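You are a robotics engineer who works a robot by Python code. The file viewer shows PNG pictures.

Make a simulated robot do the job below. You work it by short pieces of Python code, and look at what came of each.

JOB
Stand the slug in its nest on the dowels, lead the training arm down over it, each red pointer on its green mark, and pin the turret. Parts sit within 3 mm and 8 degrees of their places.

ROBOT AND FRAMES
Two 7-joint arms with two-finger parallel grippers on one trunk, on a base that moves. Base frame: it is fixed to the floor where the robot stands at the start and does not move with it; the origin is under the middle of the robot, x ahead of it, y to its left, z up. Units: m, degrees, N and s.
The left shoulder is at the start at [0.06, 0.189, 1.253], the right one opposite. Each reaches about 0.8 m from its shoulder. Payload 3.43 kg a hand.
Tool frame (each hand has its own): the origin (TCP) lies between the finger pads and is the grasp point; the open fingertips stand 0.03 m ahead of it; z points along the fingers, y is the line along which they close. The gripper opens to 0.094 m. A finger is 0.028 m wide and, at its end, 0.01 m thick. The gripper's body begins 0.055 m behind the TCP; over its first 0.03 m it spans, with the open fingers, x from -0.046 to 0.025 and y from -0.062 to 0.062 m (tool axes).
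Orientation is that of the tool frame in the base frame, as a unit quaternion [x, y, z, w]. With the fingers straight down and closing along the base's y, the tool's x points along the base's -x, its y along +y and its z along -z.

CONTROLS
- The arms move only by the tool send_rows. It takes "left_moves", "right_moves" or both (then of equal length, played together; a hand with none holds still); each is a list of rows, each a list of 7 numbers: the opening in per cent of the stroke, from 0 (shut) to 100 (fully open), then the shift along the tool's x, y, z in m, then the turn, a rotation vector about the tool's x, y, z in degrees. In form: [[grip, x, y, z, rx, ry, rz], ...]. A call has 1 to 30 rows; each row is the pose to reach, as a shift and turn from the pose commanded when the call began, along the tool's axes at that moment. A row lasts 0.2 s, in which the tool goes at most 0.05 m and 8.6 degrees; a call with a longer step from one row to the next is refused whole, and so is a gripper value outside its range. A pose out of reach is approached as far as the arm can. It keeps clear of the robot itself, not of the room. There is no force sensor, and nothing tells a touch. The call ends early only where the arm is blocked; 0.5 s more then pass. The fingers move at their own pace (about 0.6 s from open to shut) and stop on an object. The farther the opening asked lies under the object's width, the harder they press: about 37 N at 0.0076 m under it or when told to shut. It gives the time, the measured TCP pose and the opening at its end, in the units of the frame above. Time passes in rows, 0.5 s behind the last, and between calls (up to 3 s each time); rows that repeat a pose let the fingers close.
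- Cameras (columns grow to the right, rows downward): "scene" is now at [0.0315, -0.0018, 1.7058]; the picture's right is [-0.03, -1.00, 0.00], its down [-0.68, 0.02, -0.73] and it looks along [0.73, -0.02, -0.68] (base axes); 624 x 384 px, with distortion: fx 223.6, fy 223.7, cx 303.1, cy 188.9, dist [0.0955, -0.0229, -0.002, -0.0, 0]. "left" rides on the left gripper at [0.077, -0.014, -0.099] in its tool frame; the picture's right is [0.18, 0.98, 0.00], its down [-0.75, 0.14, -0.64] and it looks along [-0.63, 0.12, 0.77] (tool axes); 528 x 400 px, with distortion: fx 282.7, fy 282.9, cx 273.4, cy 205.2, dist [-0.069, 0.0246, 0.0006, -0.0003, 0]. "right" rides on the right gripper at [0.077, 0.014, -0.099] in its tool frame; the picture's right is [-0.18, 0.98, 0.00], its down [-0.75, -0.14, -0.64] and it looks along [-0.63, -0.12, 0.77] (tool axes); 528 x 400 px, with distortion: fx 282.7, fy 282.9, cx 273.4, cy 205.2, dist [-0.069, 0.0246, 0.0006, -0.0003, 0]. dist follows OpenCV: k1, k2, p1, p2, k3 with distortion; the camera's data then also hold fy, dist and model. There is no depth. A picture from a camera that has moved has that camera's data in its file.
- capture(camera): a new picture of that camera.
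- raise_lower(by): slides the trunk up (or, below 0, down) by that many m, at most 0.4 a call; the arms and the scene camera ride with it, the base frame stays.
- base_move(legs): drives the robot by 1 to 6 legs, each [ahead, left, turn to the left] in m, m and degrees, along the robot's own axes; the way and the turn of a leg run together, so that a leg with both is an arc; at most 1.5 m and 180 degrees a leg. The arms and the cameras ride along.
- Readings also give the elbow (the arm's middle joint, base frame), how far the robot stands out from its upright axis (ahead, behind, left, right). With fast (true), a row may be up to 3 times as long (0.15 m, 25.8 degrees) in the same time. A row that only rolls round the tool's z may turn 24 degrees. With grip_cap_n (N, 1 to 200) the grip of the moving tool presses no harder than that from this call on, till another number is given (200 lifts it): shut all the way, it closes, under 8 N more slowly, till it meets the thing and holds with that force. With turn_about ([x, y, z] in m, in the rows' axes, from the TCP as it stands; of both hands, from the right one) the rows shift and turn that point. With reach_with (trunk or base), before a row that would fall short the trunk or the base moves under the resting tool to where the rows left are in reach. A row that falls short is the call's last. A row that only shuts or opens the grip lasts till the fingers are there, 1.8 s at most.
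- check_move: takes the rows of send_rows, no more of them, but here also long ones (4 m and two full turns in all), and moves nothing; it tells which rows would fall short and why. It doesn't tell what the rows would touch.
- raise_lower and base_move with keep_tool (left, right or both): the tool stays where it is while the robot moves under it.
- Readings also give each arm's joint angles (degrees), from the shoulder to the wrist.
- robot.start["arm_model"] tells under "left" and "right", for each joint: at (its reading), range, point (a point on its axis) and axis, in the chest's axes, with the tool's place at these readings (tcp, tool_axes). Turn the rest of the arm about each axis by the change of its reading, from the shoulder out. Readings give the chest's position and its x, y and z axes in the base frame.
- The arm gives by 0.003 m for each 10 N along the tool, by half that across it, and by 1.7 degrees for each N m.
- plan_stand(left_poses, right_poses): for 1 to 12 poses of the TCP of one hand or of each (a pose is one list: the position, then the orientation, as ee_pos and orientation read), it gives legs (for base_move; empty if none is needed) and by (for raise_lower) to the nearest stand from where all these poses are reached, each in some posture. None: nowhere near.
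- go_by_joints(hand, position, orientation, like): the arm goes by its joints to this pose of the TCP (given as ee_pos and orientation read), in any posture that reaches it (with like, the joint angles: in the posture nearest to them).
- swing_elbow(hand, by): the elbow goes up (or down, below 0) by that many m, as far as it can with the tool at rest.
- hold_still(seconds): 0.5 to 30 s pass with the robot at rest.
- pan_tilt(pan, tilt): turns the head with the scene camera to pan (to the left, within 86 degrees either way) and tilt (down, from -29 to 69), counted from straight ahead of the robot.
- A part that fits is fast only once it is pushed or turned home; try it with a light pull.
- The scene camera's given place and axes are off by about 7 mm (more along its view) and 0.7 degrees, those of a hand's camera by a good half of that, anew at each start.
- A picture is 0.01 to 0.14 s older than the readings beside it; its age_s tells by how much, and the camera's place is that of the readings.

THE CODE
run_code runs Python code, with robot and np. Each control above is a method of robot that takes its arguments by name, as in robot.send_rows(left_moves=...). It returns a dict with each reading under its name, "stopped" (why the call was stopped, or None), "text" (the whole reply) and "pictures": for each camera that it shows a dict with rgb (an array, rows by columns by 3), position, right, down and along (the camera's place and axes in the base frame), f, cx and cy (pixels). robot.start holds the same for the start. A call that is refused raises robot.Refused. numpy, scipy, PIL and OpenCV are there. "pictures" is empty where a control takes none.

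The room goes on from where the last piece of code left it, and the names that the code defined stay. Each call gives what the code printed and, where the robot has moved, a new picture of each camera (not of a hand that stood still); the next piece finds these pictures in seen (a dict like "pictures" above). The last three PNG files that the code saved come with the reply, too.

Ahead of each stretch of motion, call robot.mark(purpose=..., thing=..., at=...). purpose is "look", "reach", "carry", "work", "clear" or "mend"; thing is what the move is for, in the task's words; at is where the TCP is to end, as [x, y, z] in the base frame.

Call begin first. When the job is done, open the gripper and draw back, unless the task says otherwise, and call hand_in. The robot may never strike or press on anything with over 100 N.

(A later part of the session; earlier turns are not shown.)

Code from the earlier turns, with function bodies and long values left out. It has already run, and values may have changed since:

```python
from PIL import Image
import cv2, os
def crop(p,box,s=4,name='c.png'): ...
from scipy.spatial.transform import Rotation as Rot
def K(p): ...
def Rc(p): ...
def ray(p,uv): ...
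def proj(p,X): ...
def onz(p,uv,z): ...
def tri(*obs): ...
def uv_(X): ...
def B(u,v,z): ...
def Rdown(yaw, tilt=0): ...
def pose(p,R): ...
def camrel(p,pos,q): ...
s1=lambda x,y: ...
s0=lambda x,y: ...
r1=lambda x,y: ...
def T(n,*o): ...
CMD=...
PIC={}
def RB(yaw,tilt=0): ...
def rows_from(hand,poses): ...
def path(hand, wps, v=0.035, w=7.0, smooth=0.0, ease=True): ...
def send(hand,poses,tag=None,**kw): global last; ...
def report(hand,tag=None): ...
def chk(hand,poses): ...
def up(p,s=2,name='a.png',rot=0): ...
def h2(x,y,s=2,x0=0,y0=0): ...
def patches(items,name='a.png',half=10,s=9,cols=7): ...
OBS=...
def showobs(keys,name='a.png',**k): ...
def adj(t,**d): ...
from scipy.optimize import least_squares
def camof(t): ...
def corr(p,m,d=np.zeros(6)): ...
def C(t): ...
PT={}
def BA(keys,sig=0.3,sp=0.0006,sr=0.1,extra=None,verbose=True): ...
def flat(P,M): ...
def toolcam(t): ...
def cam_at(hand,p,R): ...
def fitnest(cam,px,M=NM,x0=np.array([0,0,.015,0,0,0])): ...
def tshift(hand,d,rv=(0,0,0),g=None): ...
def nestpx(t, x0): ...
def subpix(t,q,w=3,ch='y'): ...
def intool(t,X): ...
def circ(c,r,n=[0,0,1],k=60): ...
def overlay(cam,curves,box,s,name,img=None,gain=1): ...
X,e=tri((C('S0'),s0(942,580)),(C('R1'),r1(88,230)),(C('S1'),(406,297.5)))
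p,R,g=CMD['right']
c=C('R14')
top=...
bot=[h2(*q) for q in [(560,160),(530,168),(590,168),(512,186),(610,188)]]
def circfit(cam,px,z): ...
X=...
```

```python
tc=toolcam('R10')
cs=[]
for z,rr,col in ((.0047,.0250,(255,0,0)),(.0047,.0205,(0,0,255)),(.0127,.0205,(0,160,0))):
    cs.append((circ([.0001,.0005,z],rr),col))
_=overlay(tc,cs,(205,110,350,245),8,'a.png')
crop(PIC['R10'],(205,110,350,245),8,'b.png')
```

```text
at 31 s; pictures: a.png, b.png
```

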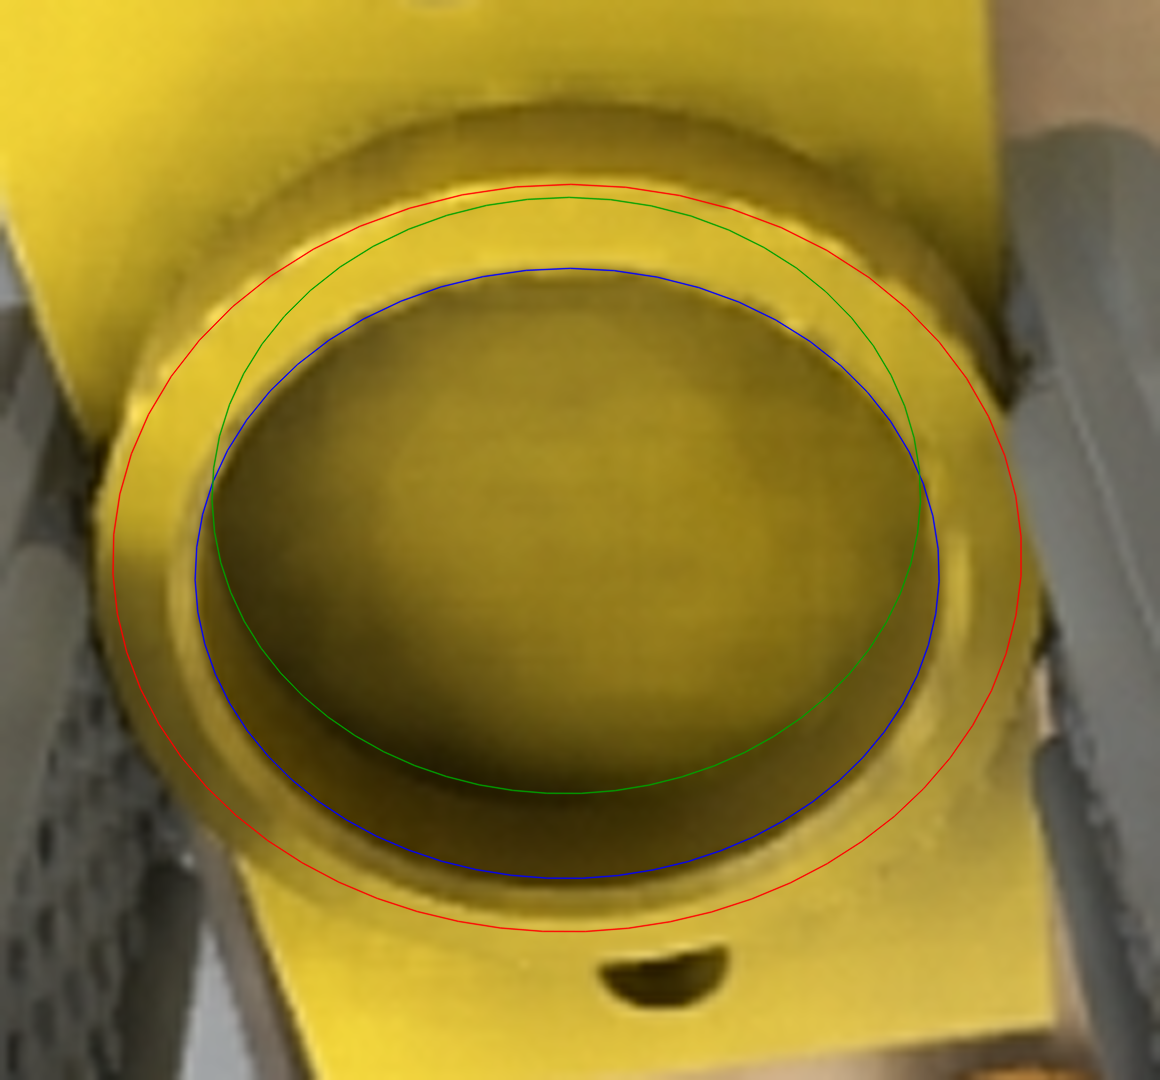

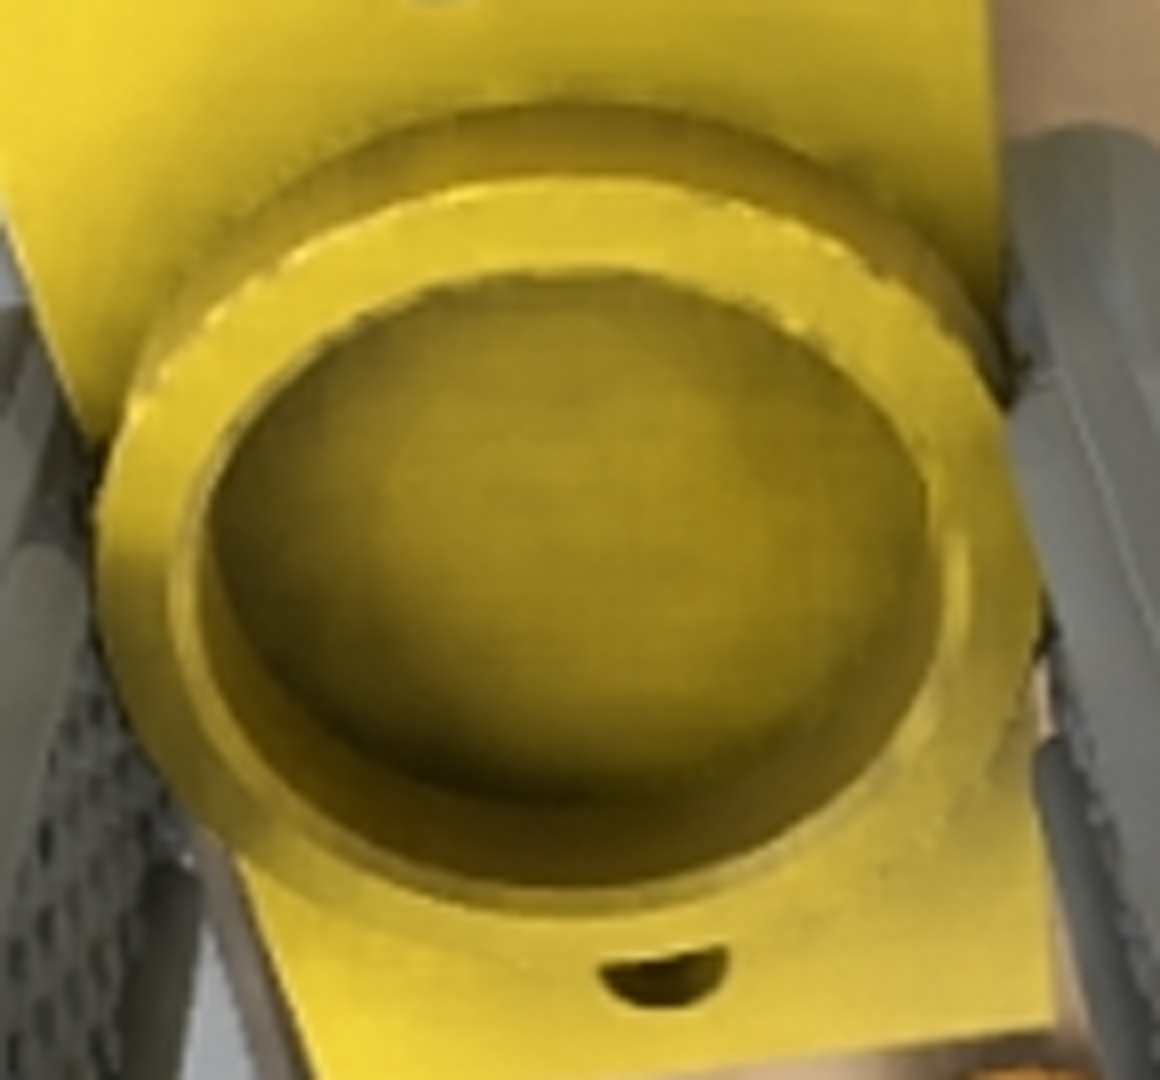

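```python
a=(B(.6513,-.445,.8945),RB(82))
robot.mark(purpose="reach",thing="slug",at=[float(x) for x in a[0]])
send('right',path('right',[(*a,60)],v=0.02)+[(*a,60),(*a,0),(*a,0)],'R15')
robot.mark(purpose="carry",thing="slug",at=[float(x) for x in B(.861,-.114,.92)])
send('right',path('right',[(B(.655,-.44,.945),RB(82),0),(B(.825,-.13,.965),RB(88),0)],v=0.035,smooth=.8),'R16')
up(PIC['R15'],2,'a.png');up(PIC['R16'],2,'b.png')
```

```text
R15 right t 33.5 uvz [ 0.6497 -0.4444  0.8951] err mm [-1.6  0.6  0.6] rot err [-0.1  -0.06  0.1 ] w 0.0389 q [31.0, 46.4, 29.9, 98.5, -0.7, 5.2, -112.2]
R16 right t 36.8 uvz [ 0.8227 -0.1292  0.9668] err mm [-2.3  0.8  1.8] rot err [-0.16  0.03 -0.28] w 0.0389 q [-16.8, 55.6, 13.9, 73.5, -0.1, 36.9, -70.5]
at 37 s; pictures: scene, right, a.png, b.png
```

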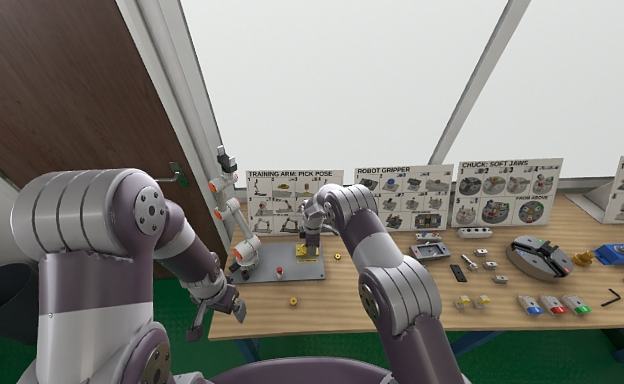

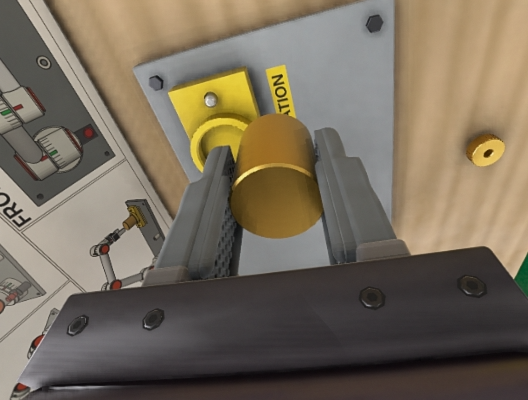

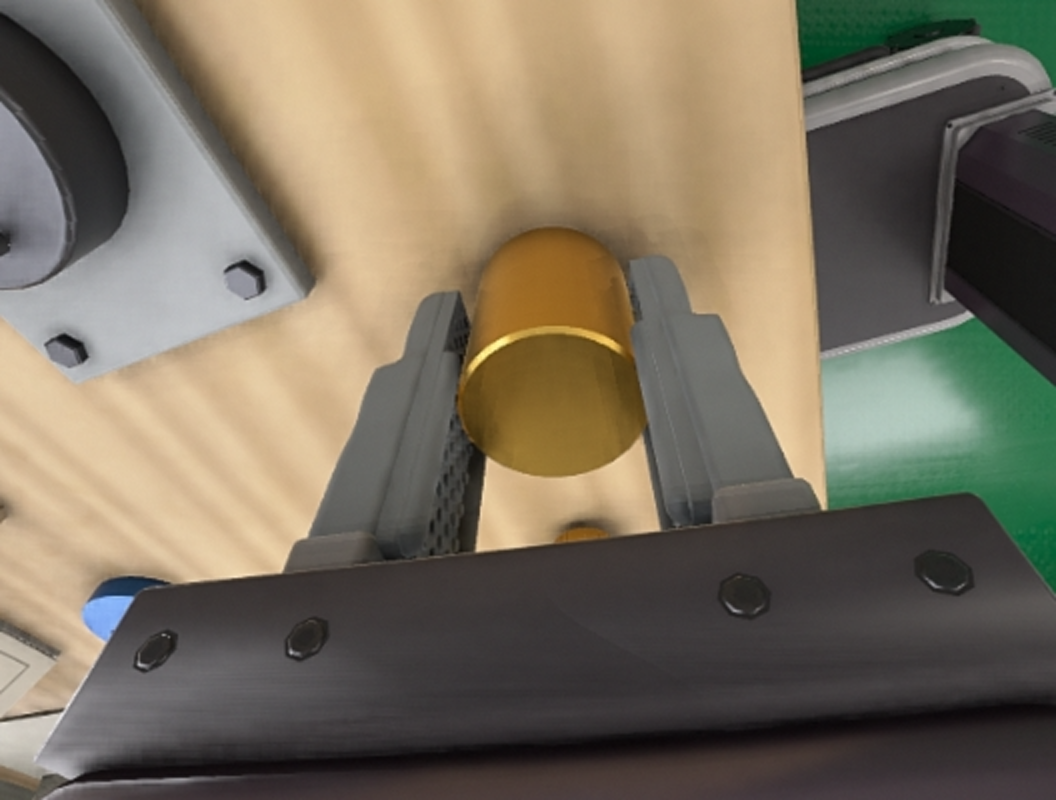

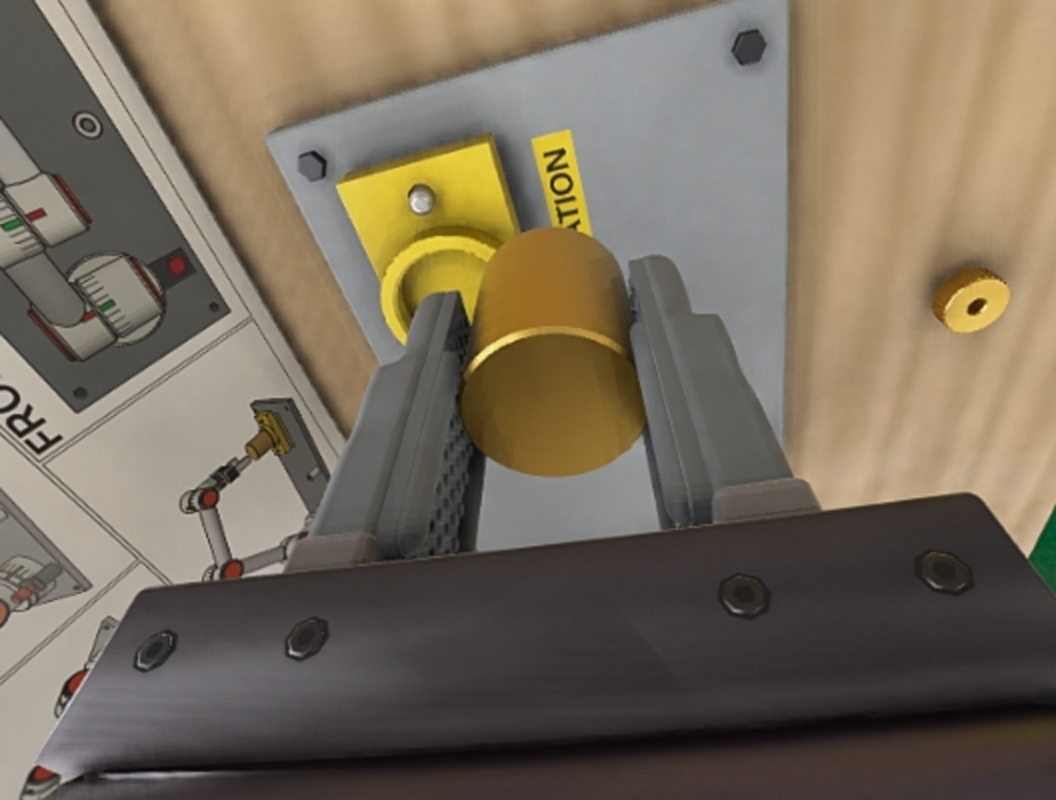

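```python
OBS['R16']=dict(lbB=subpix('R16',h2(530,138)),lbF=subpix('R16',h2(571,129)),sBR=h2(309,168),sFR=h2(749,48),pBR=h2(266,134),wL=h2(976,306),dR=h2(421,202))
BA(['R0','R1','R2','R3','R4','R6','R7','R11','R16','L1','S1'],extra=flat,verbose=False)
RING=(PT['dL']+PT['dR'])/2;RING[2]=.8885
print(intool('R16',RING))
tc=toolcam('R16')
_=overlay(tc,[(circ([0,.0004,.039],.02),(255,0,0)),(circ([0,.0004,-.007],.02),(255,0,0)),(circ([0,.0004,-.008],.019),(0,0,255)),(circ(intool('R16',RING),.026),(0,160,0)),(circ(intool('R16',RING),.0215),(0,160,0))],(180,100,340,250),7,'a.png')
```

```text
[-0.0178 -0.036   0.0779]
at 37 s; pictures: a.png
```

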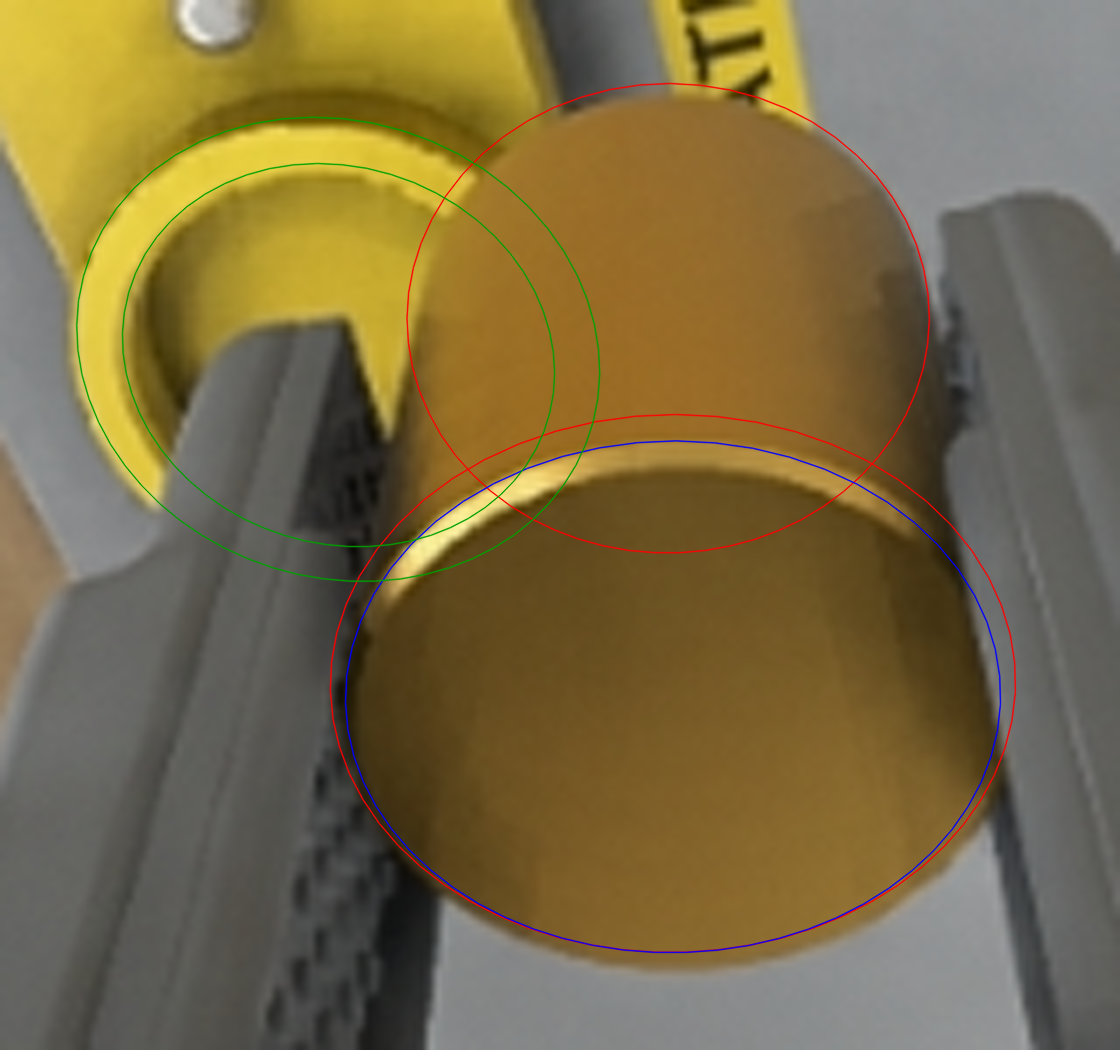

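```python
send('right',path('right',[tshift('right',[-.015,-.031,.018]),tshift('right',[-.0176,-.0364,.0335])],v=0.015,smooth=.5),'R17')
OBS['R17']=dict()
c=C('R17')
for n in ('lbB','lbF'): OBS['R17'][n]=subpix('R17',proj(c,PT[n])[0])
for n in ('sBR','pBR','dR','sFR'): OBS['R17'][n]=tuple(proj(c,PT[n])[0])
showobs(['R17'],'b.png',cols=6,half=14,s=7)
tc=toolcam('R17')
_=overlay(tc,[(circ([-.0007,.0004,.044],.026),(0,160,0)),(circ([-.0007,.0004,.054],.026),(0,160,0)),(circ([-.0007,.0004,.039],.02),(255,0,0))],(190,50,350,200),7,'a.png')
```

```text
R17 right t 38.2 uvz [ 0.8611 -0.1125  0.9331] err mm [-0.9  1.2  1.6] rot err [-0.07  0.09 -0.28] w 0.0389 q [-17.3, 69.2, 8.6, 58.3, -0.1, 43.7, -70.0]
at 38 s; pictures: scene, right, b.png, a.png
```

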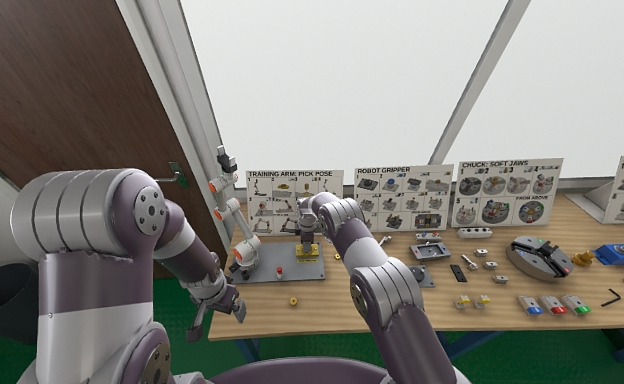

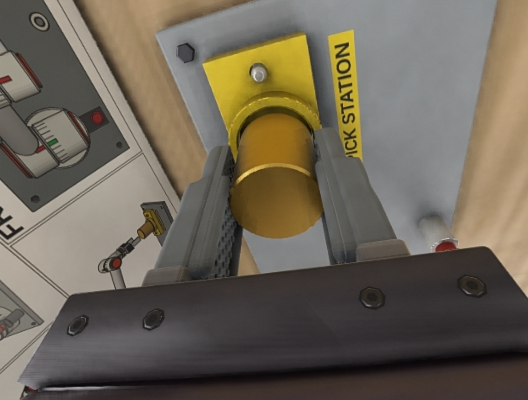

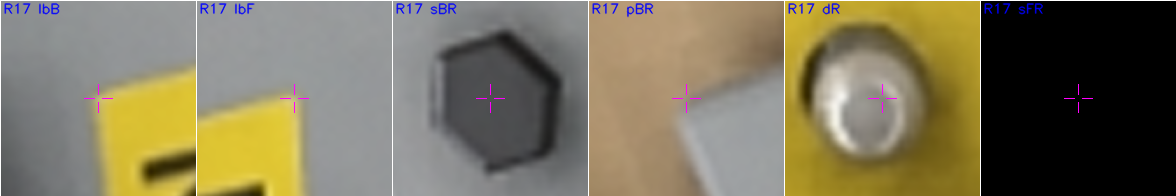

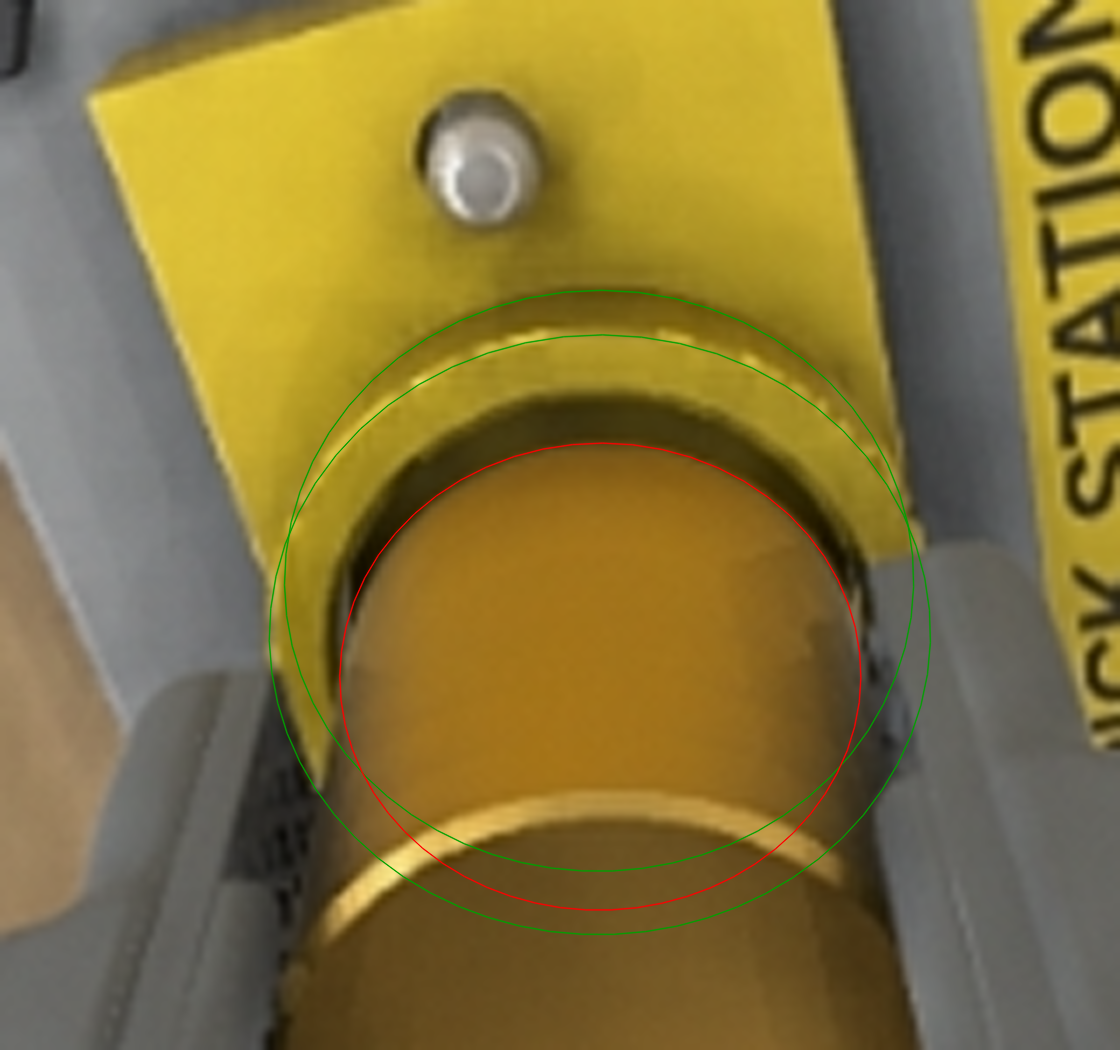

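```python
send('right',path('right',[tshift('right',[.0001,0,.0152])],v=0.006),'R18')
tc=toolcam('R18')
_=overlay(tc,[(circ([-.0007,.0004,.030],.026),(0,160,0)),(circ([-.0007,.0004,.040],.026),(0,160,0))],(190,50,350,250),5,'a.png')
```

```text
R18 right t 39.4 uvz [ 0.8608 -0.1137  0.9213] err mm [-1.2  0.1  5. ] rot err [-0.16  0.03 -0.28] w 0.0389 q [-17.3, 71.5, 8.3, 56.5, -0.2, 43.7, -70.1]
at 39 s; pictures: scene, right, a.png
```

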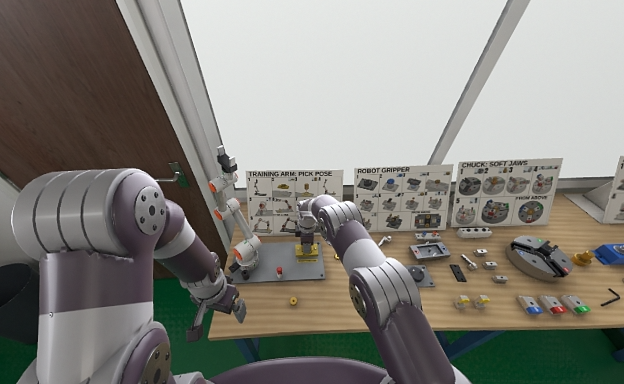

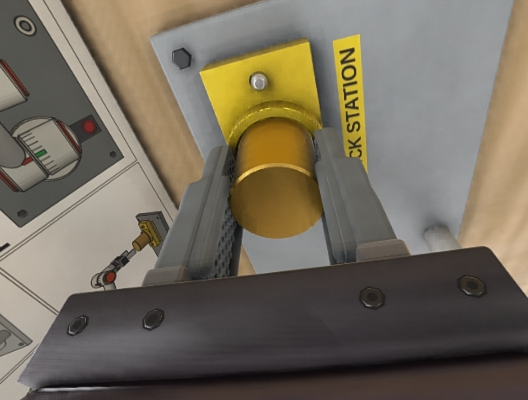

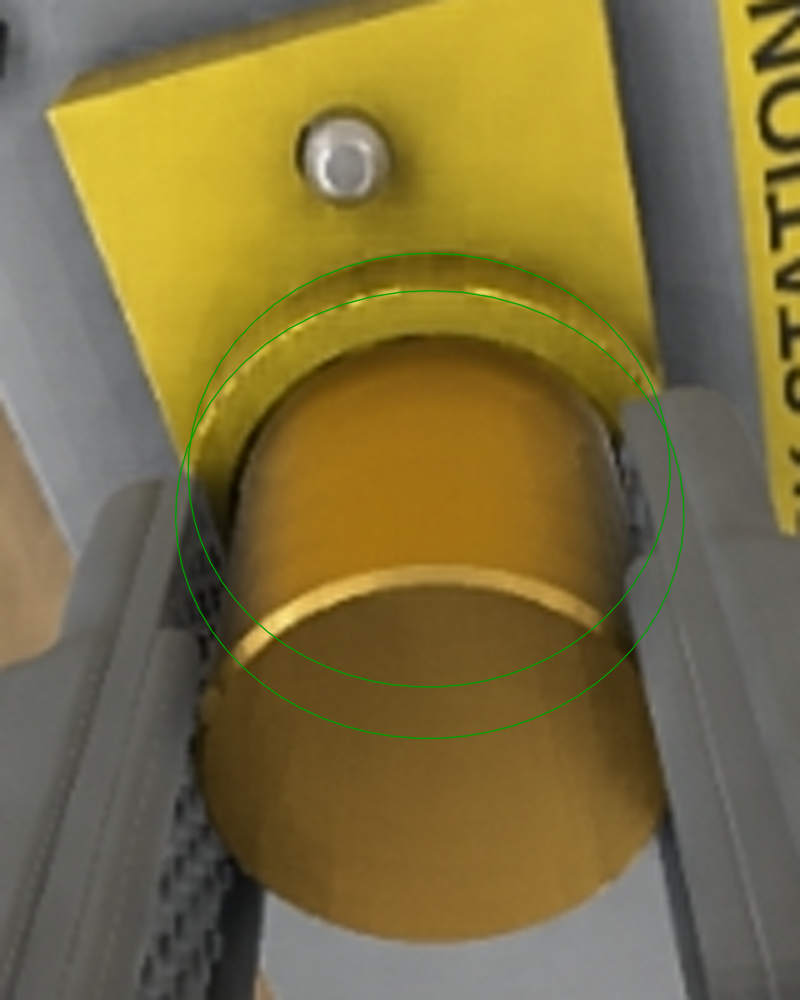

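```python
OBS['S0']={n:tuple(proj(C('S0'),PT[n])[0]) for n in ('hR','hL','wL','sFR','sBR','b1')}
showobs(['S0'],'c.png',cols=6,half=10,s=9)
for n,a,b in (('wrist cap',s1(104,310),s0(122,263)),('finger far',s1(150,65),s0(130,76)),('finger near',s1(222,135),s0(193,112)),('sh green',s1(302,642),s0(296,527)),('j5 green',s1(168,228),s0(158,199)),('handle end',(160,180.5),(103,170.5)),('handle root',(177,177),(133,166)),('card tl',s1(306,211),s0(224,245)),('card tr',s1(891,208),s0(641,186)),('card br',s1(880,598),s0(685,455))):
    T(n,(C('S1'),a),(C('S0'),b))
T('tab hole',(C('S1'),s1(238,790)),(C('L1'),h2(643,481)))
T('post hole',(C('S1'),s1(299,826)),(C('L1'),h2(571,455)))
T('sh cap',(C('S1'),s1(254,714)),(C('L1'),h2(612,553)))
def rectify(t,O,ex,ey,w,h,res=0.0004):
    xs=np.arange(0,w,res);ys=np.arange(0,h,res)
    G=O+xs[None,:,None]*ex+ys[:,None,None]*ey
    c=C(t);q=proj(c,G.reshape(-1,3)).reshape(len(ys),len(xs),2).astype(np.float32)
    dd=(G-c['position'])@Rc(c);bad=(dd[...,2]<=0)|(np.hypot(dd[...,0],dd[...,1])>1.5*dd[...,2]);q[bad]=-10
    return cv2.remap(c['rgb'],q[...,0],q[...,1],cv2.INTER_CUBIC)
O=B(1.03,.15,.99);ex=B(.018,-1,0);ey=B(-.1,0,-.135);ey/=np.linalg.norm(ey)
Image.fromarray(np.vstack([rectify(t,O,ex,ey,.43,.18) for t in ('R6','R16')])).save('a.png')
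crop(PIC['S14'],(200,135,290,300),7,'b.png')
```

```text
wrist cap [0.8422 0.1745 1.2534] [0.6777 0.6777]
finger far [0.8792 0.1315 1.3699] [0.0764 0.0764]
finger near [0.845  0.0961 1.3555] [0.78 0.78]
sh green [0.8403 0.1258 0.9691] [0.8884 0.8884]
j5 green [0.864  0.1405 1.2876] [0.5679 0.5679]
handle end [1.2848 0.6666 0.9198] [20.0662 20.0662]
handle root [1.2428 0.5302 0.962 ] [0.695 0.695]
card tl [1.1114 0.145  1.1079] [0.5652 0.5652]
card tr [ 1.1    -0.2757  1.1134] [1.0096 1.0096]
card br [ 0.9451 -0.2739  0.8599] [1.4743 1.4743]
tab hole [0.7788 0.1675 0.9017] [2.6303 2.6303]
post hole [0.7545 0.1237 0.8983] [0.6357 0.6357]
sh cap [0.8029 0.1488 0.9436] [3.9837 3.9837]
at 39 s; pictures: c.png, a.png, b.png
```

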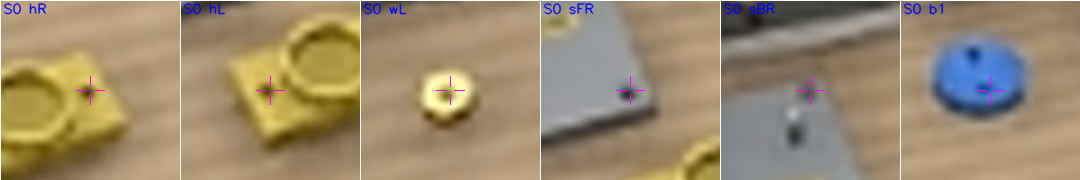

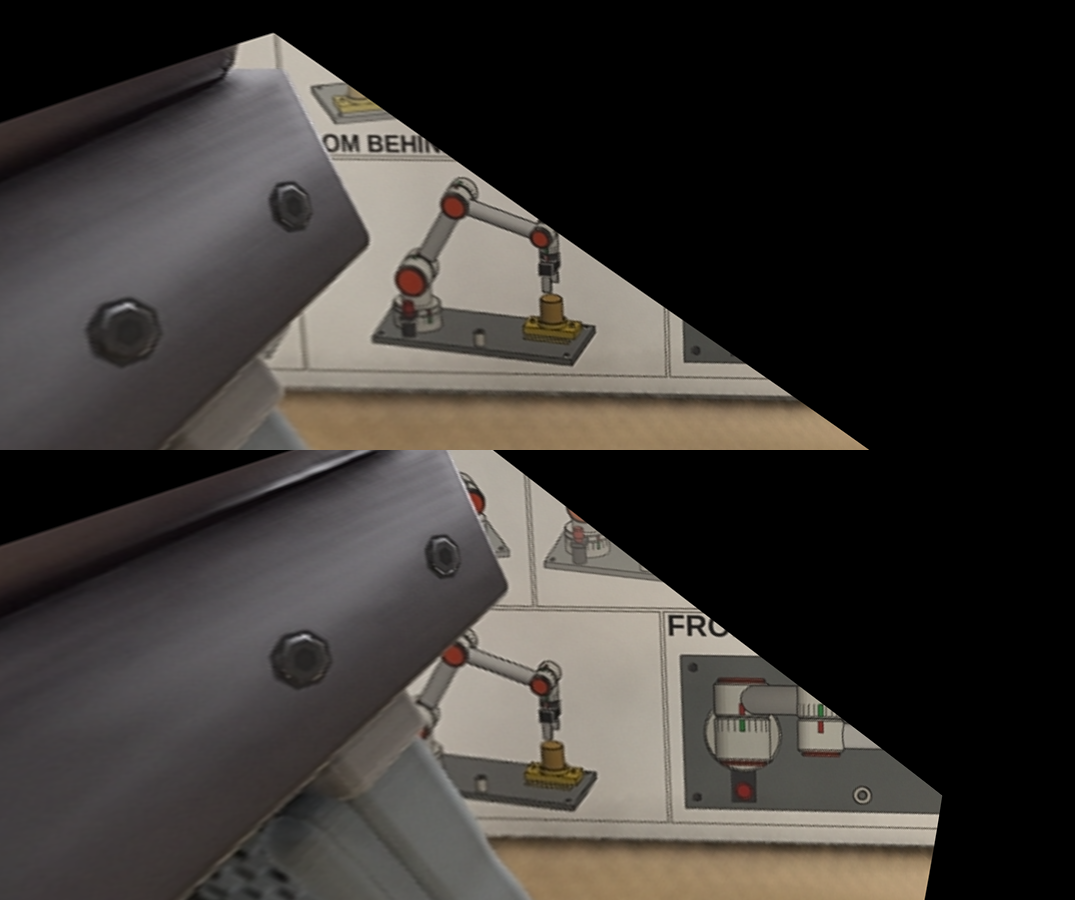

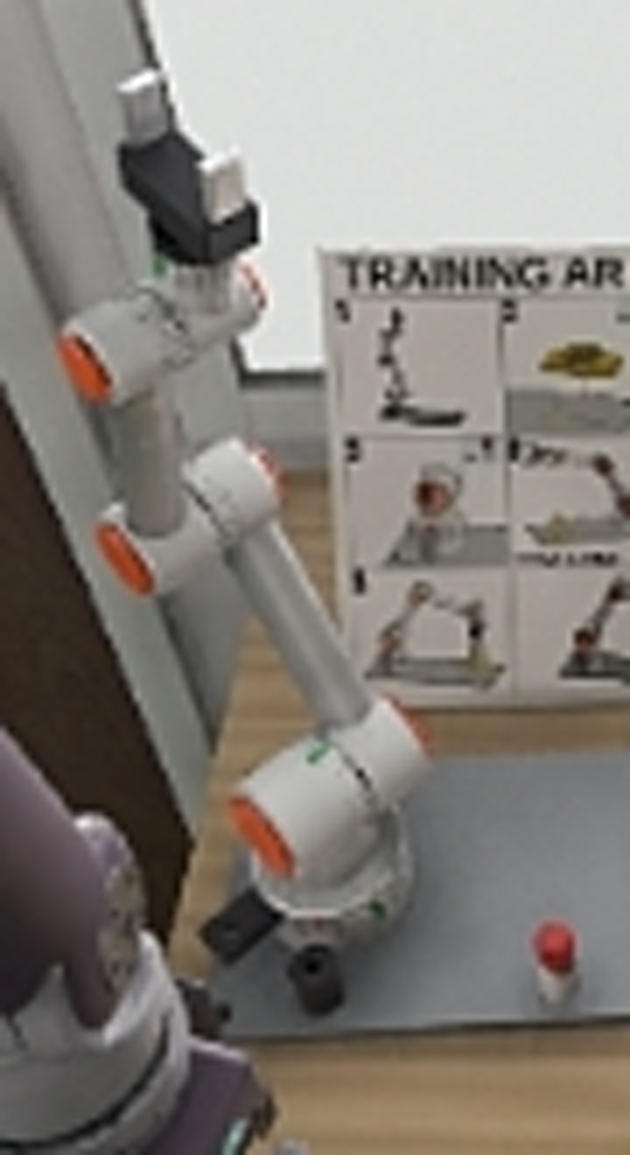

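```python
p,R,g=CMD['right']
V1=(B(.775,-.04,1.075),RB(72,45),100);V2=(B(.765,.02,1.23),RB(45,90),100)
chk('right',[(p+[0,0,.055],R,70),V1,V2,(B(.85,.10,1.32),RB(45,80),100)])
print(robot.check_move.__doc__)
```

```text
every row is in reach
None
at 39 s; pictures: scene
```

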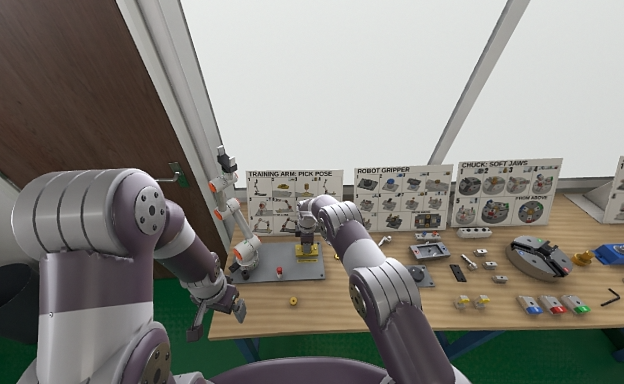

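```python
p,R,g=CMD['right']
robot.mark(purpose="clear",thing="slug",at=[float(x) for x in p+[0,0,.06]])
send('right',[(p+[0,0,.003],R,0),(p+[0,0,.003],R,66)])
robot.mark(purpose="reach",thing="training arm",at=[float(x) for x in B(.85,.10,1.32)])
send('right',path('right',[(p+[0,0,.06],R,70),V1],v=0.035,smooth=.6),'R19')
up(PIC['R19'],2.5,'a.png',rot=2)
```

```text
None right t 40.2 uvz [ 0.8611 -0.1144  0.9198] err mm [-0.9 -0.6  0.5] rot err [-0.16  0.03  0.2 ] w 0.0621 q [-17.3, 71.4, 8.5, 56.7, -0.2, 43.4, -70.5]
R19 right t 42.7 uvz [ 0.7751 -0.0403  1.075 ] err mm [ 0.1 -0.3  0. ] rot err [ 0.14 -0.31 -0.01] w 0.0931 q [-14.0, 22.2, 41.7, 87.1, 89.3, 36.7, -137.3]
at 43 s; pictures: scene, right, a.png
```

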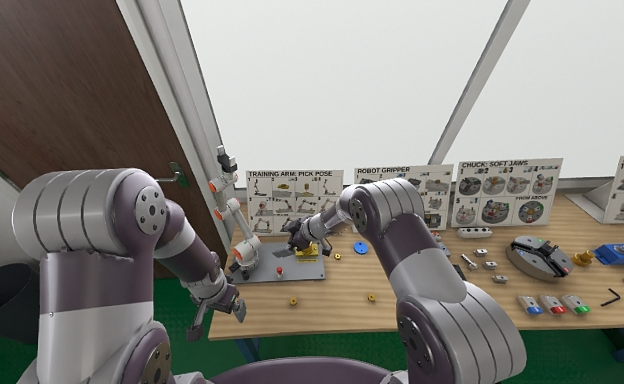

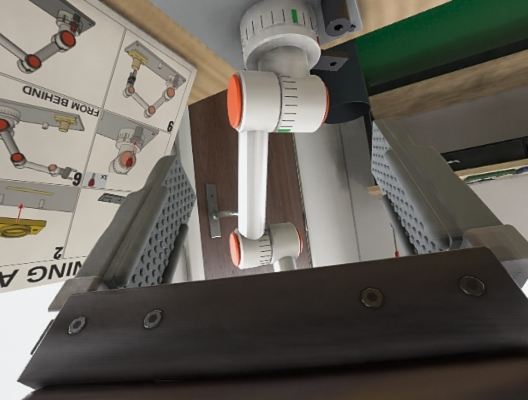

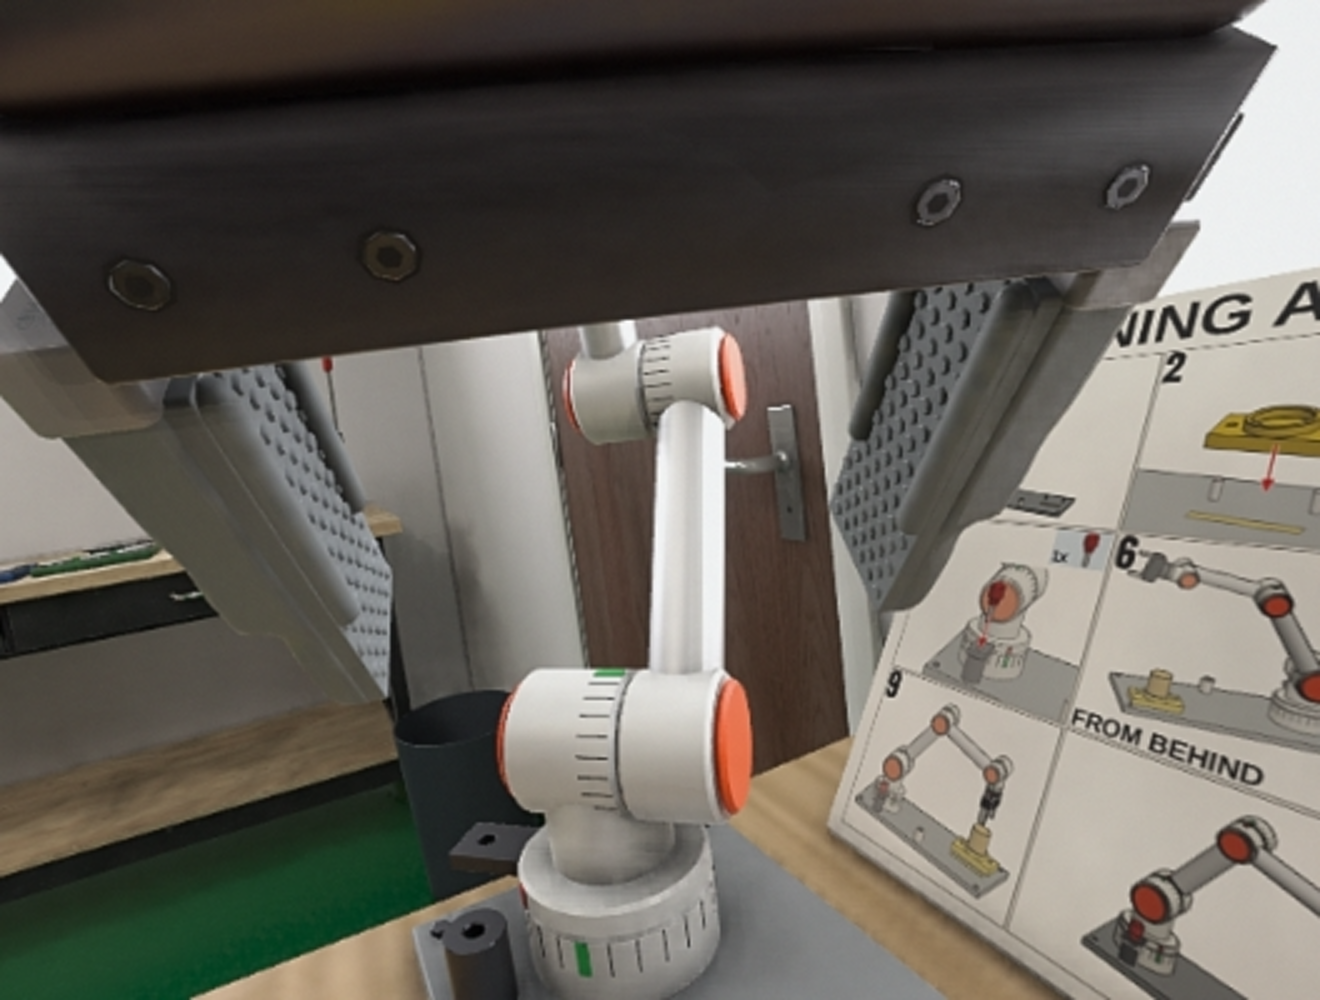

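```python
AM=robot.start['arm_model']
def chest(rr=None):
    rr=rr or last;return np.array(rr['chest position']),np.array(rr['chest axes']).T
def fk(hand,q,ch=None,allp=False):
    m=AM[hand];R=np.eye(3);t=np.zeros(3);pts=[]
    for a,pt,ax,qq in zip(m['at'],m['point'],m['axis'],q):
        pt=np.array(pt);ax=np.array(ax)/np.linalg.norm(ax);pts.append(R@pt+t)
        Ri=Rot.from_rotvec(ax*np.radians(qq-a)).as_matrix();t=t+R@(pt-Ri@pt);R=R@Ri
    p=R@np.array(m['tcp'])+t;Rt=R@np.array(m['tool_axes']).T
    cp,cR=ch or chest()
    if allp: return np.array([cp+cR@x for x in pts+[p]])
    return cp+cR@p,Rot.from_matrix(cR@Rt)
def ik(hand,p,R,q0,ch=None,lim=True):
    rg=np.array(AM[hand]['range'],float)
    if not lim: rg[4]=[-400,400];rg[6]=[-400,400];rg[5]=[-170,170]
    q0=np.clip(q0,rg[:,0]+.5,rg[:,1]-.5)
    def f(q):
        pp,RR=fk(hand,q,ch);return np.r_[(pp-p)*1000,(RR*R.inv()).as_rotvec(degrees=True)*3,(q-q0)*.01,(q[2]-30)*.01]
    s=least_squares(f,q0,bounds=(rg[:,0],rg[:,1]));return s.x,np.linalg.norm(s.fun[:6])
qn=np.array(last['right_joint angles']);pp,RR=fk('right',qn);print(uv_(pp),(RR*CMD['right'][1].inv()).as_rotvec(degrees=True))
q=qn
for p_,R_,g_ in path('right',[V2,(B(.85,.10,1.32),RB(45,80),100)]):
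    q,e=ik('right',p_,R_,q);print(np.round(q),round(e,1))
```

```text
[ 0.7714 -0.0405  1.0756] [ 0.1728 -0.3019 -0.0674]
[ -14.   24.   38.   90.   93.   37. -140.] 0.0
[ -14.   21.   38.   94.  104.   40. -148.] 0.0
[ -15.   19.   38.   98.  115.   43. -156.] 0.0
[ -17.   18.   37.  102.  125.   48. -162.] 0.0
[ -18.   17.   36.  106.  134.   53. -167.] 0.0
[ -21.    6.   53.   97.  141.   55. -167.] 0.0
[ -23.   -5.   69.   87.  147.   55. -166.] 0.0
[ -27.  -13.   81.   79.  155.   55. -167.] 0.0
[ -29.  -14.   82.   77.  161.   55. -169.] 0.0
[ -30.   -3.   62.   85.  162.   52. -169.] 0.0
[ -31.    5.   48.   88.  162.   47. -168.] 0.0
[ -32.   10.   39.   86.  160.   39. -166.] 0.0
[ -33.   14.   33.   82.  157.   32. -162.] 0.0
[ -33.   16.   31.   81.  156.   29. -161.] 0.0
at 43 s; pictures: none, as the robot has not moved
```

```python
def r19(x,y): return (527-((x+.5)/2.5-.5),399-((y+.5)/2.5-.5))
T('sh far cap',(C('R19'),r19(736,748)),(C('S1'),s1(380,620)),(C('S0'),s0(352,512)))
T('el far cap',(C('R19'),r19(733,378)),(C('S1'),s1(254,402)),(C('S0'),s0(232,357)))
T('el near cap',(C('R19'),r19(572,398)),(C('S1'),s1(138,476)))
T('sh near cap',(C('R19'),r19(507,743)),(C('S1'),s1(254,714)))
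T('sh green',(C('R19'),r19(610,673)),(C('S1'),s1(302,642)))
T('tab hole',(C('R19'),r19(487,841)),(C('S1'),s1(238,790)),(C('L1'),h2(643,481)))
T('post hole',(C('R19'),r19(473,930)),(C('S1'),s1(299,826)),(C('L1'),h2(571,455)))
T('tur green',(C('R19'),r19(584,960)),(C('S1'),s1(356,778)),(C('L1'),h2(533,486)))
T('wr near cap',(C('S1'),s1(104,310)),(C('S0'),s0(122,263)))
crop({'rgb':np.rot90(PIC['R19']['rgb'],2)},(160,120,320,400),4,'a.png')
Image.fromarray(rectify('R19',B(1.11,.15,1.11),ex,ey,.25,.32,.0003)).save('b.png')
```

```text
sh far cap [0.8605 0.0795 0.9585] [0.7947 1.7645 2.3687]
el far cap [0.9205 0.1433 1.1065] [0.7175 1.47   1.7529]
el near cap [0.8582 0.1986 1.1079] [1.845 1.845]
sh near cap [0.7886 0.1458 0.9625] [4.0772 4.0772]
sh green [0.827  0.1194 0.9883] [0.2719 0.2719]
tab hole [0.7738 0.1662 0.9073] [1.0107 3.0962 2.9192]
post hole [0.755  0.1237 0.8974] [0.2656 0.5393 0.7937]
tur green [0.7911 0.0948 0.8882] [0.8207 0.4495 1.2071]
wr near cap [0.8422 0.1745 1.2534] [0.6777 0.6777]
at 43 s; pictures: a.png, b.png
```

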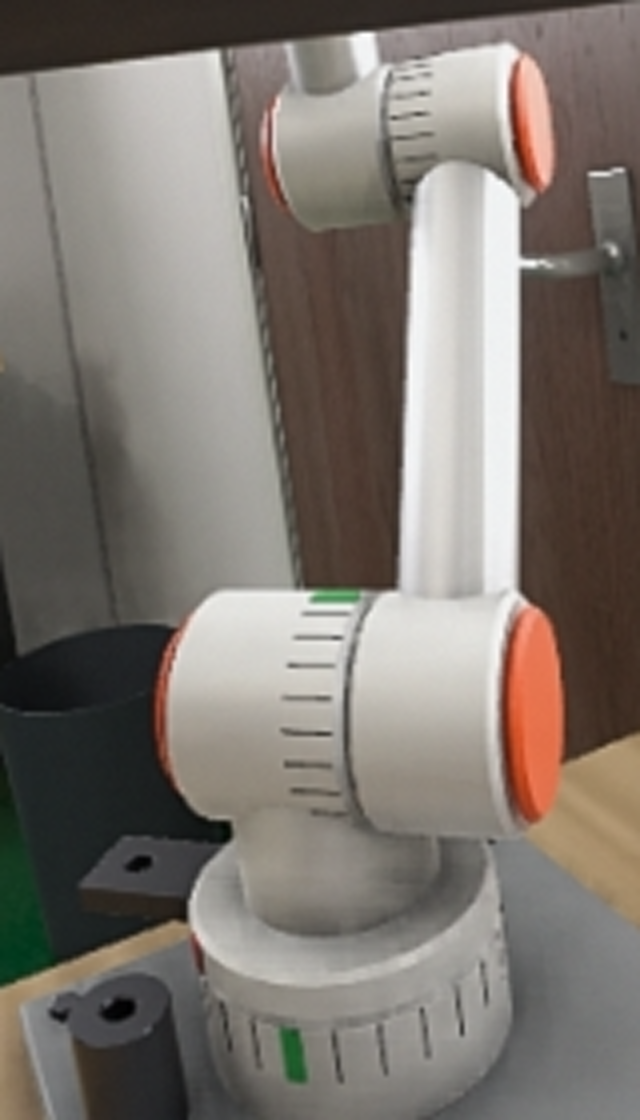

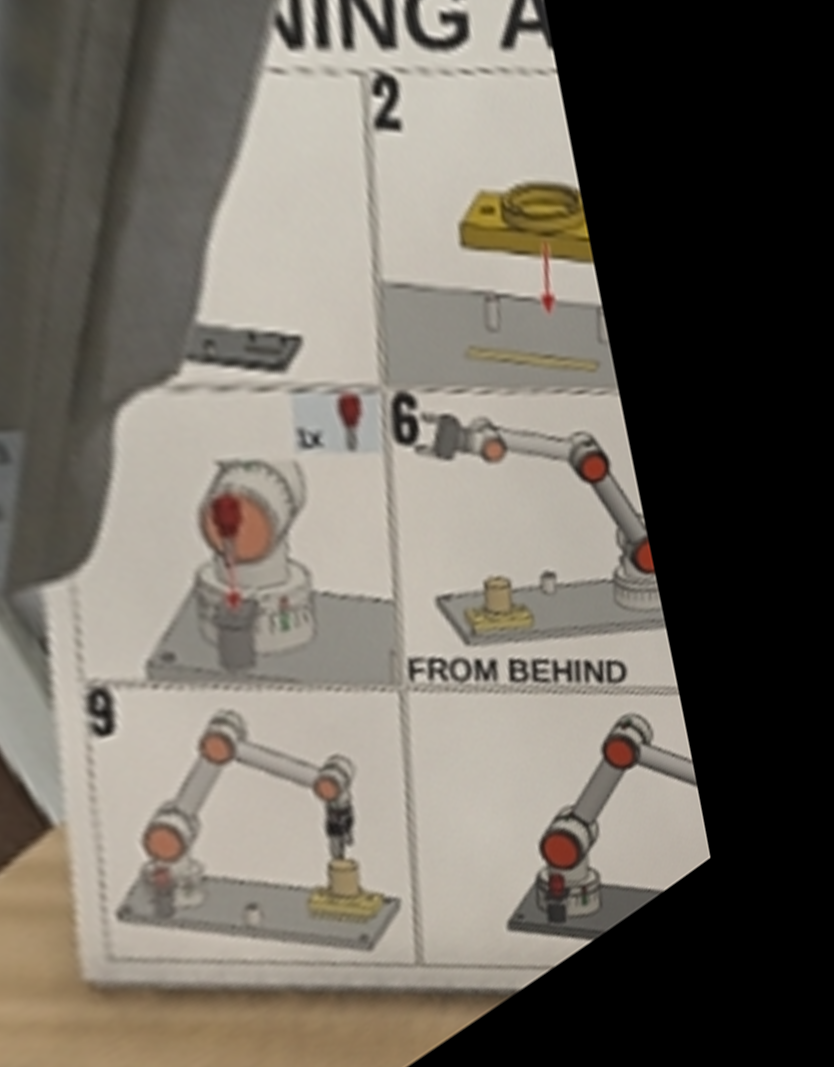

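```python
G=dict(u0=.815,v0=.125,zs=.9595,L1=.17,L2=.15,off=.0425,yaw0=1.1)
def frames(q,G=G):
    # q: turret, shoulder, elbow, wrist, roll (deg). Local axes: x along the joint axes (away from me), y = back (left), z up the link
    R1=Rot.from_euler('z',16.5+G['yaw0']+q[0],degrees=True);p1=B(G['u0'],G['v0'],G['zs'])
    R2=R1*Rot.from_euler('x',q[1],degrees=True);p2=p1+R2.apply([0,0,G['L1']])
    R3=R2*Rot.from_euler('x',q[2],degrees=True);p3=p2+R3.apply([0,0,G['L2']])
    R4=R3*Rot.from_euler('x',q[3],degrees=True);p4=p3+R4.apply([G['off'],0,0])
    R5=R4*Rot.from_euler('z',q[4],degrees=True)
    return [(p1,R1),(p1,R2),(p2,R3),(p3,R4),(p4,R5)]
def gripframe(q,opt,alpha=0,d=.07,back=.015):
    p,R=frames(q)[4]
    # roll 0: block along x; hand comes from -x
    M=np.array([[0,0,-1],[0,1,0],[1,0,0]]).T if opt=='B' else np.array([[0,0,1],[0,-1,0],[1,0,0]]).T
    return p+R.apply([-back,0,d]),R*Rot.from_euler('y',alpha,degrees=True)*Rot.from_matrix(M)
qs=np.array([-43,-30,41,5,90.]);qf=np.array([0,35,75,70,0.])
print(uv_(gripframe(qs,'B')[0]),uv_(gripframe(qs,'B')[1].as_matrix()[:,2]),uv_(gripframe(qf,'B')[0]))
def follow(hand,poses,q0,ch=None,lim=False,step=1):
    q=np.array(q0,float)
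    for i,(p_,R_) in enumerate(poses):
        q,e=ik(hand,p_,R_,q,ch,lim)
        if i%step==0 or i==len(poses)-1: print('  ',np.round(q),round(e,1))
for hand in('right','left'):
  for opt in 'BA':
    for al in (0,):
        print(hand,opt,al)
        ps=[gripframe(qs+(qf-qs)*np.array([min(1,2*s),s,s,s,min(1,2*s)]),opt,al) for s in np.linspace(0,1,13)]
        follow(hand,ps,[0,10,30,90,0,-40,0 if opt=='B' else -160],step=3)
```

```text
[0.8618 0.1135 1.3171] [0.642  0.7155 0.2756] [ 0.8471 -0.1129  0.9775]
right B 0
   [-32.  30.  32.  76. -16. -65.  11.] 0.0
   [ -42.   36.   37.   86.   28. -109.   35.] 0.0
   [-33.  28.  33. 103.  33. -76.  89.] 0.0
   [-27.  47.  35.  97.  26. -89. 139.] 0.0
   [-28.  69.  31.  82.  28. -92. 181.] 0.0
right A 0
   [ -32.   30.   32.   76.  -16.  -65. -169.] 0.0
   [ -42.   36.   37.   86.   28. -109. -145.] 0.0
   [-33.  28.  33. 103.  33. -76. -91.] 0.0
   [-27.  47.  35.  97.  26. -89. -41.] 0.0
   [-28.  69.  31.  82.  28. -92.   1.] 0.0
left B 0
   [-21.  23.  32.  89.  63. -91. -33.] 0.0
   [ -23.   32.   34.  107.   29. -121.  -51.] 0.0
   [ -34.   32.   25.  107.   36.  -77. -107.] 0.0
   [ -40.   53.   28.   89.   41.  -82. -145.] 0.0
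   [ -38.   72.   28.   75.   39.  -86. -183.] 0.0
left A 0
   [ -21.   24.   31.   90.   63.  -91. -212.] 0.0
   [ -23.   33.   34.  107.   29. -121. -231.] 0.0
   [ -34.   32.   25.  107.   36.  -77. -287.] 0.0
   [ -40.   53.   28.   89.   41.  -82. -325.] 0.0
   [ -38.   72.   28.   75.   39.  -86. -364.] 0.0
at 43 s; pictures: none, as the robot has not moved
```

```python
def handpts(p,R,w=.094):
    P=[[x,y,z] for x in(-.016,.016) for y in (-w/2-.012,w/2+.012) for z in(.03,-.02)]+[[x,y,z] for x in(-.046,.025) for y in(-.065,0,.065) for z in(-.055,-.12)]+[[.077+a,b,-.099+c] for a in(-.02,.025) for b in(-.035,.035) for c in(-.03,.015)]
    return p+R.apply(P)
def armpts(q):
    F=frames(q);P=[]
    for (p,R),xs,rr in ((F[1],(-.035,0,.035,.065),.03),(F[2],(-.018,.02,.066),.024),(F[3],(-.014,.02,.062),.02)):
        P+=[(p+R.apply([x,0,0]),rr) for x in xs]
    P+=[(F[1][0]+F[1][1].apply([.045,0,z]),.016) for z in np.linspace(0,.17,8)]
    P+=[(F[2][0]+F[2][1].apply([0,0,z]),.014) for z in np.linspace(0,.15,8)]
    P+=[(F[4][0]+F[4][1].apply([0,0,z]),.018) for z in (.02,.04)]
    P+=[(F[4][0]+F[4][1].apply([x,0,z]),.016) for z in (.07,.1) for x in(-.025,0,.025)]
    return np.array([a for a,b in P]),np.array([b for a,b in P])
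def clear(p,R,q,w=.094):
    A,rr=armpts(q);H=handpts(p,R,w)
    return (np.linalg.norm(H[:,None]-A[None],axis=2)-rr).min()
gp,gR=gripframe(qs,'A',0)
pre=(gp+gR.apply([-.02,0,-.12]),gR)
qg,e=ik('right',*pre,[-32,20,32,95,-16,-75,-165]);print(np.round(qg,1),e,uv_(pre[0]))
qn=np.array(last['right_joint angles'])
for s in np.linspace(0,1,9):
    p_,R_=fk('right',qn+(qg-qn)*s);H=np.array([uv_(x) for x in handpts(p_,R_)])
    print(round(s,2),uv_(p_),round(clear(p_,R_,qs),3),'card gap',round((.945+(H[:,2]-.86)*.62-H[:,0]).min(),3))
```

```text
[ -27.4   14.5   50.6   91.5  -19.7  -84.  -172. ] 0.014772993423501987 [0.7884 0.0317 1.2648]
0.0 [ 0.7714 -0.0405  1.0756] 0.125 card gap 0.228
0.12 [ 0.7688 -0.0785  1.042 ] 0.132 card gap 0.212
0.25 [ 0.7842 -0.1149  1.0316] 0.15 card gap 0.196
0.38 [ 0.8126 -0.1369  1.0441] 0.164 card gap 0.186
0.5 [ 0.8437 -0.1359  1.0756] 0.172 card gap 0.19
0.62 [ 0.8651 -0.1104  1.1199] 0.17 card gap 0.196
0.75 [ 0.8661 -0.0659  1.1702] 0.124 card gap 0.209
0.88 [ 0.8403 -0.0139  1.2201] 0.075 card gap 0.257
1.0 [0.7884 0.0317 1.2648] 0.083 card gap 0.337
at 43 s; pictures: none, as the robot has not moved
```

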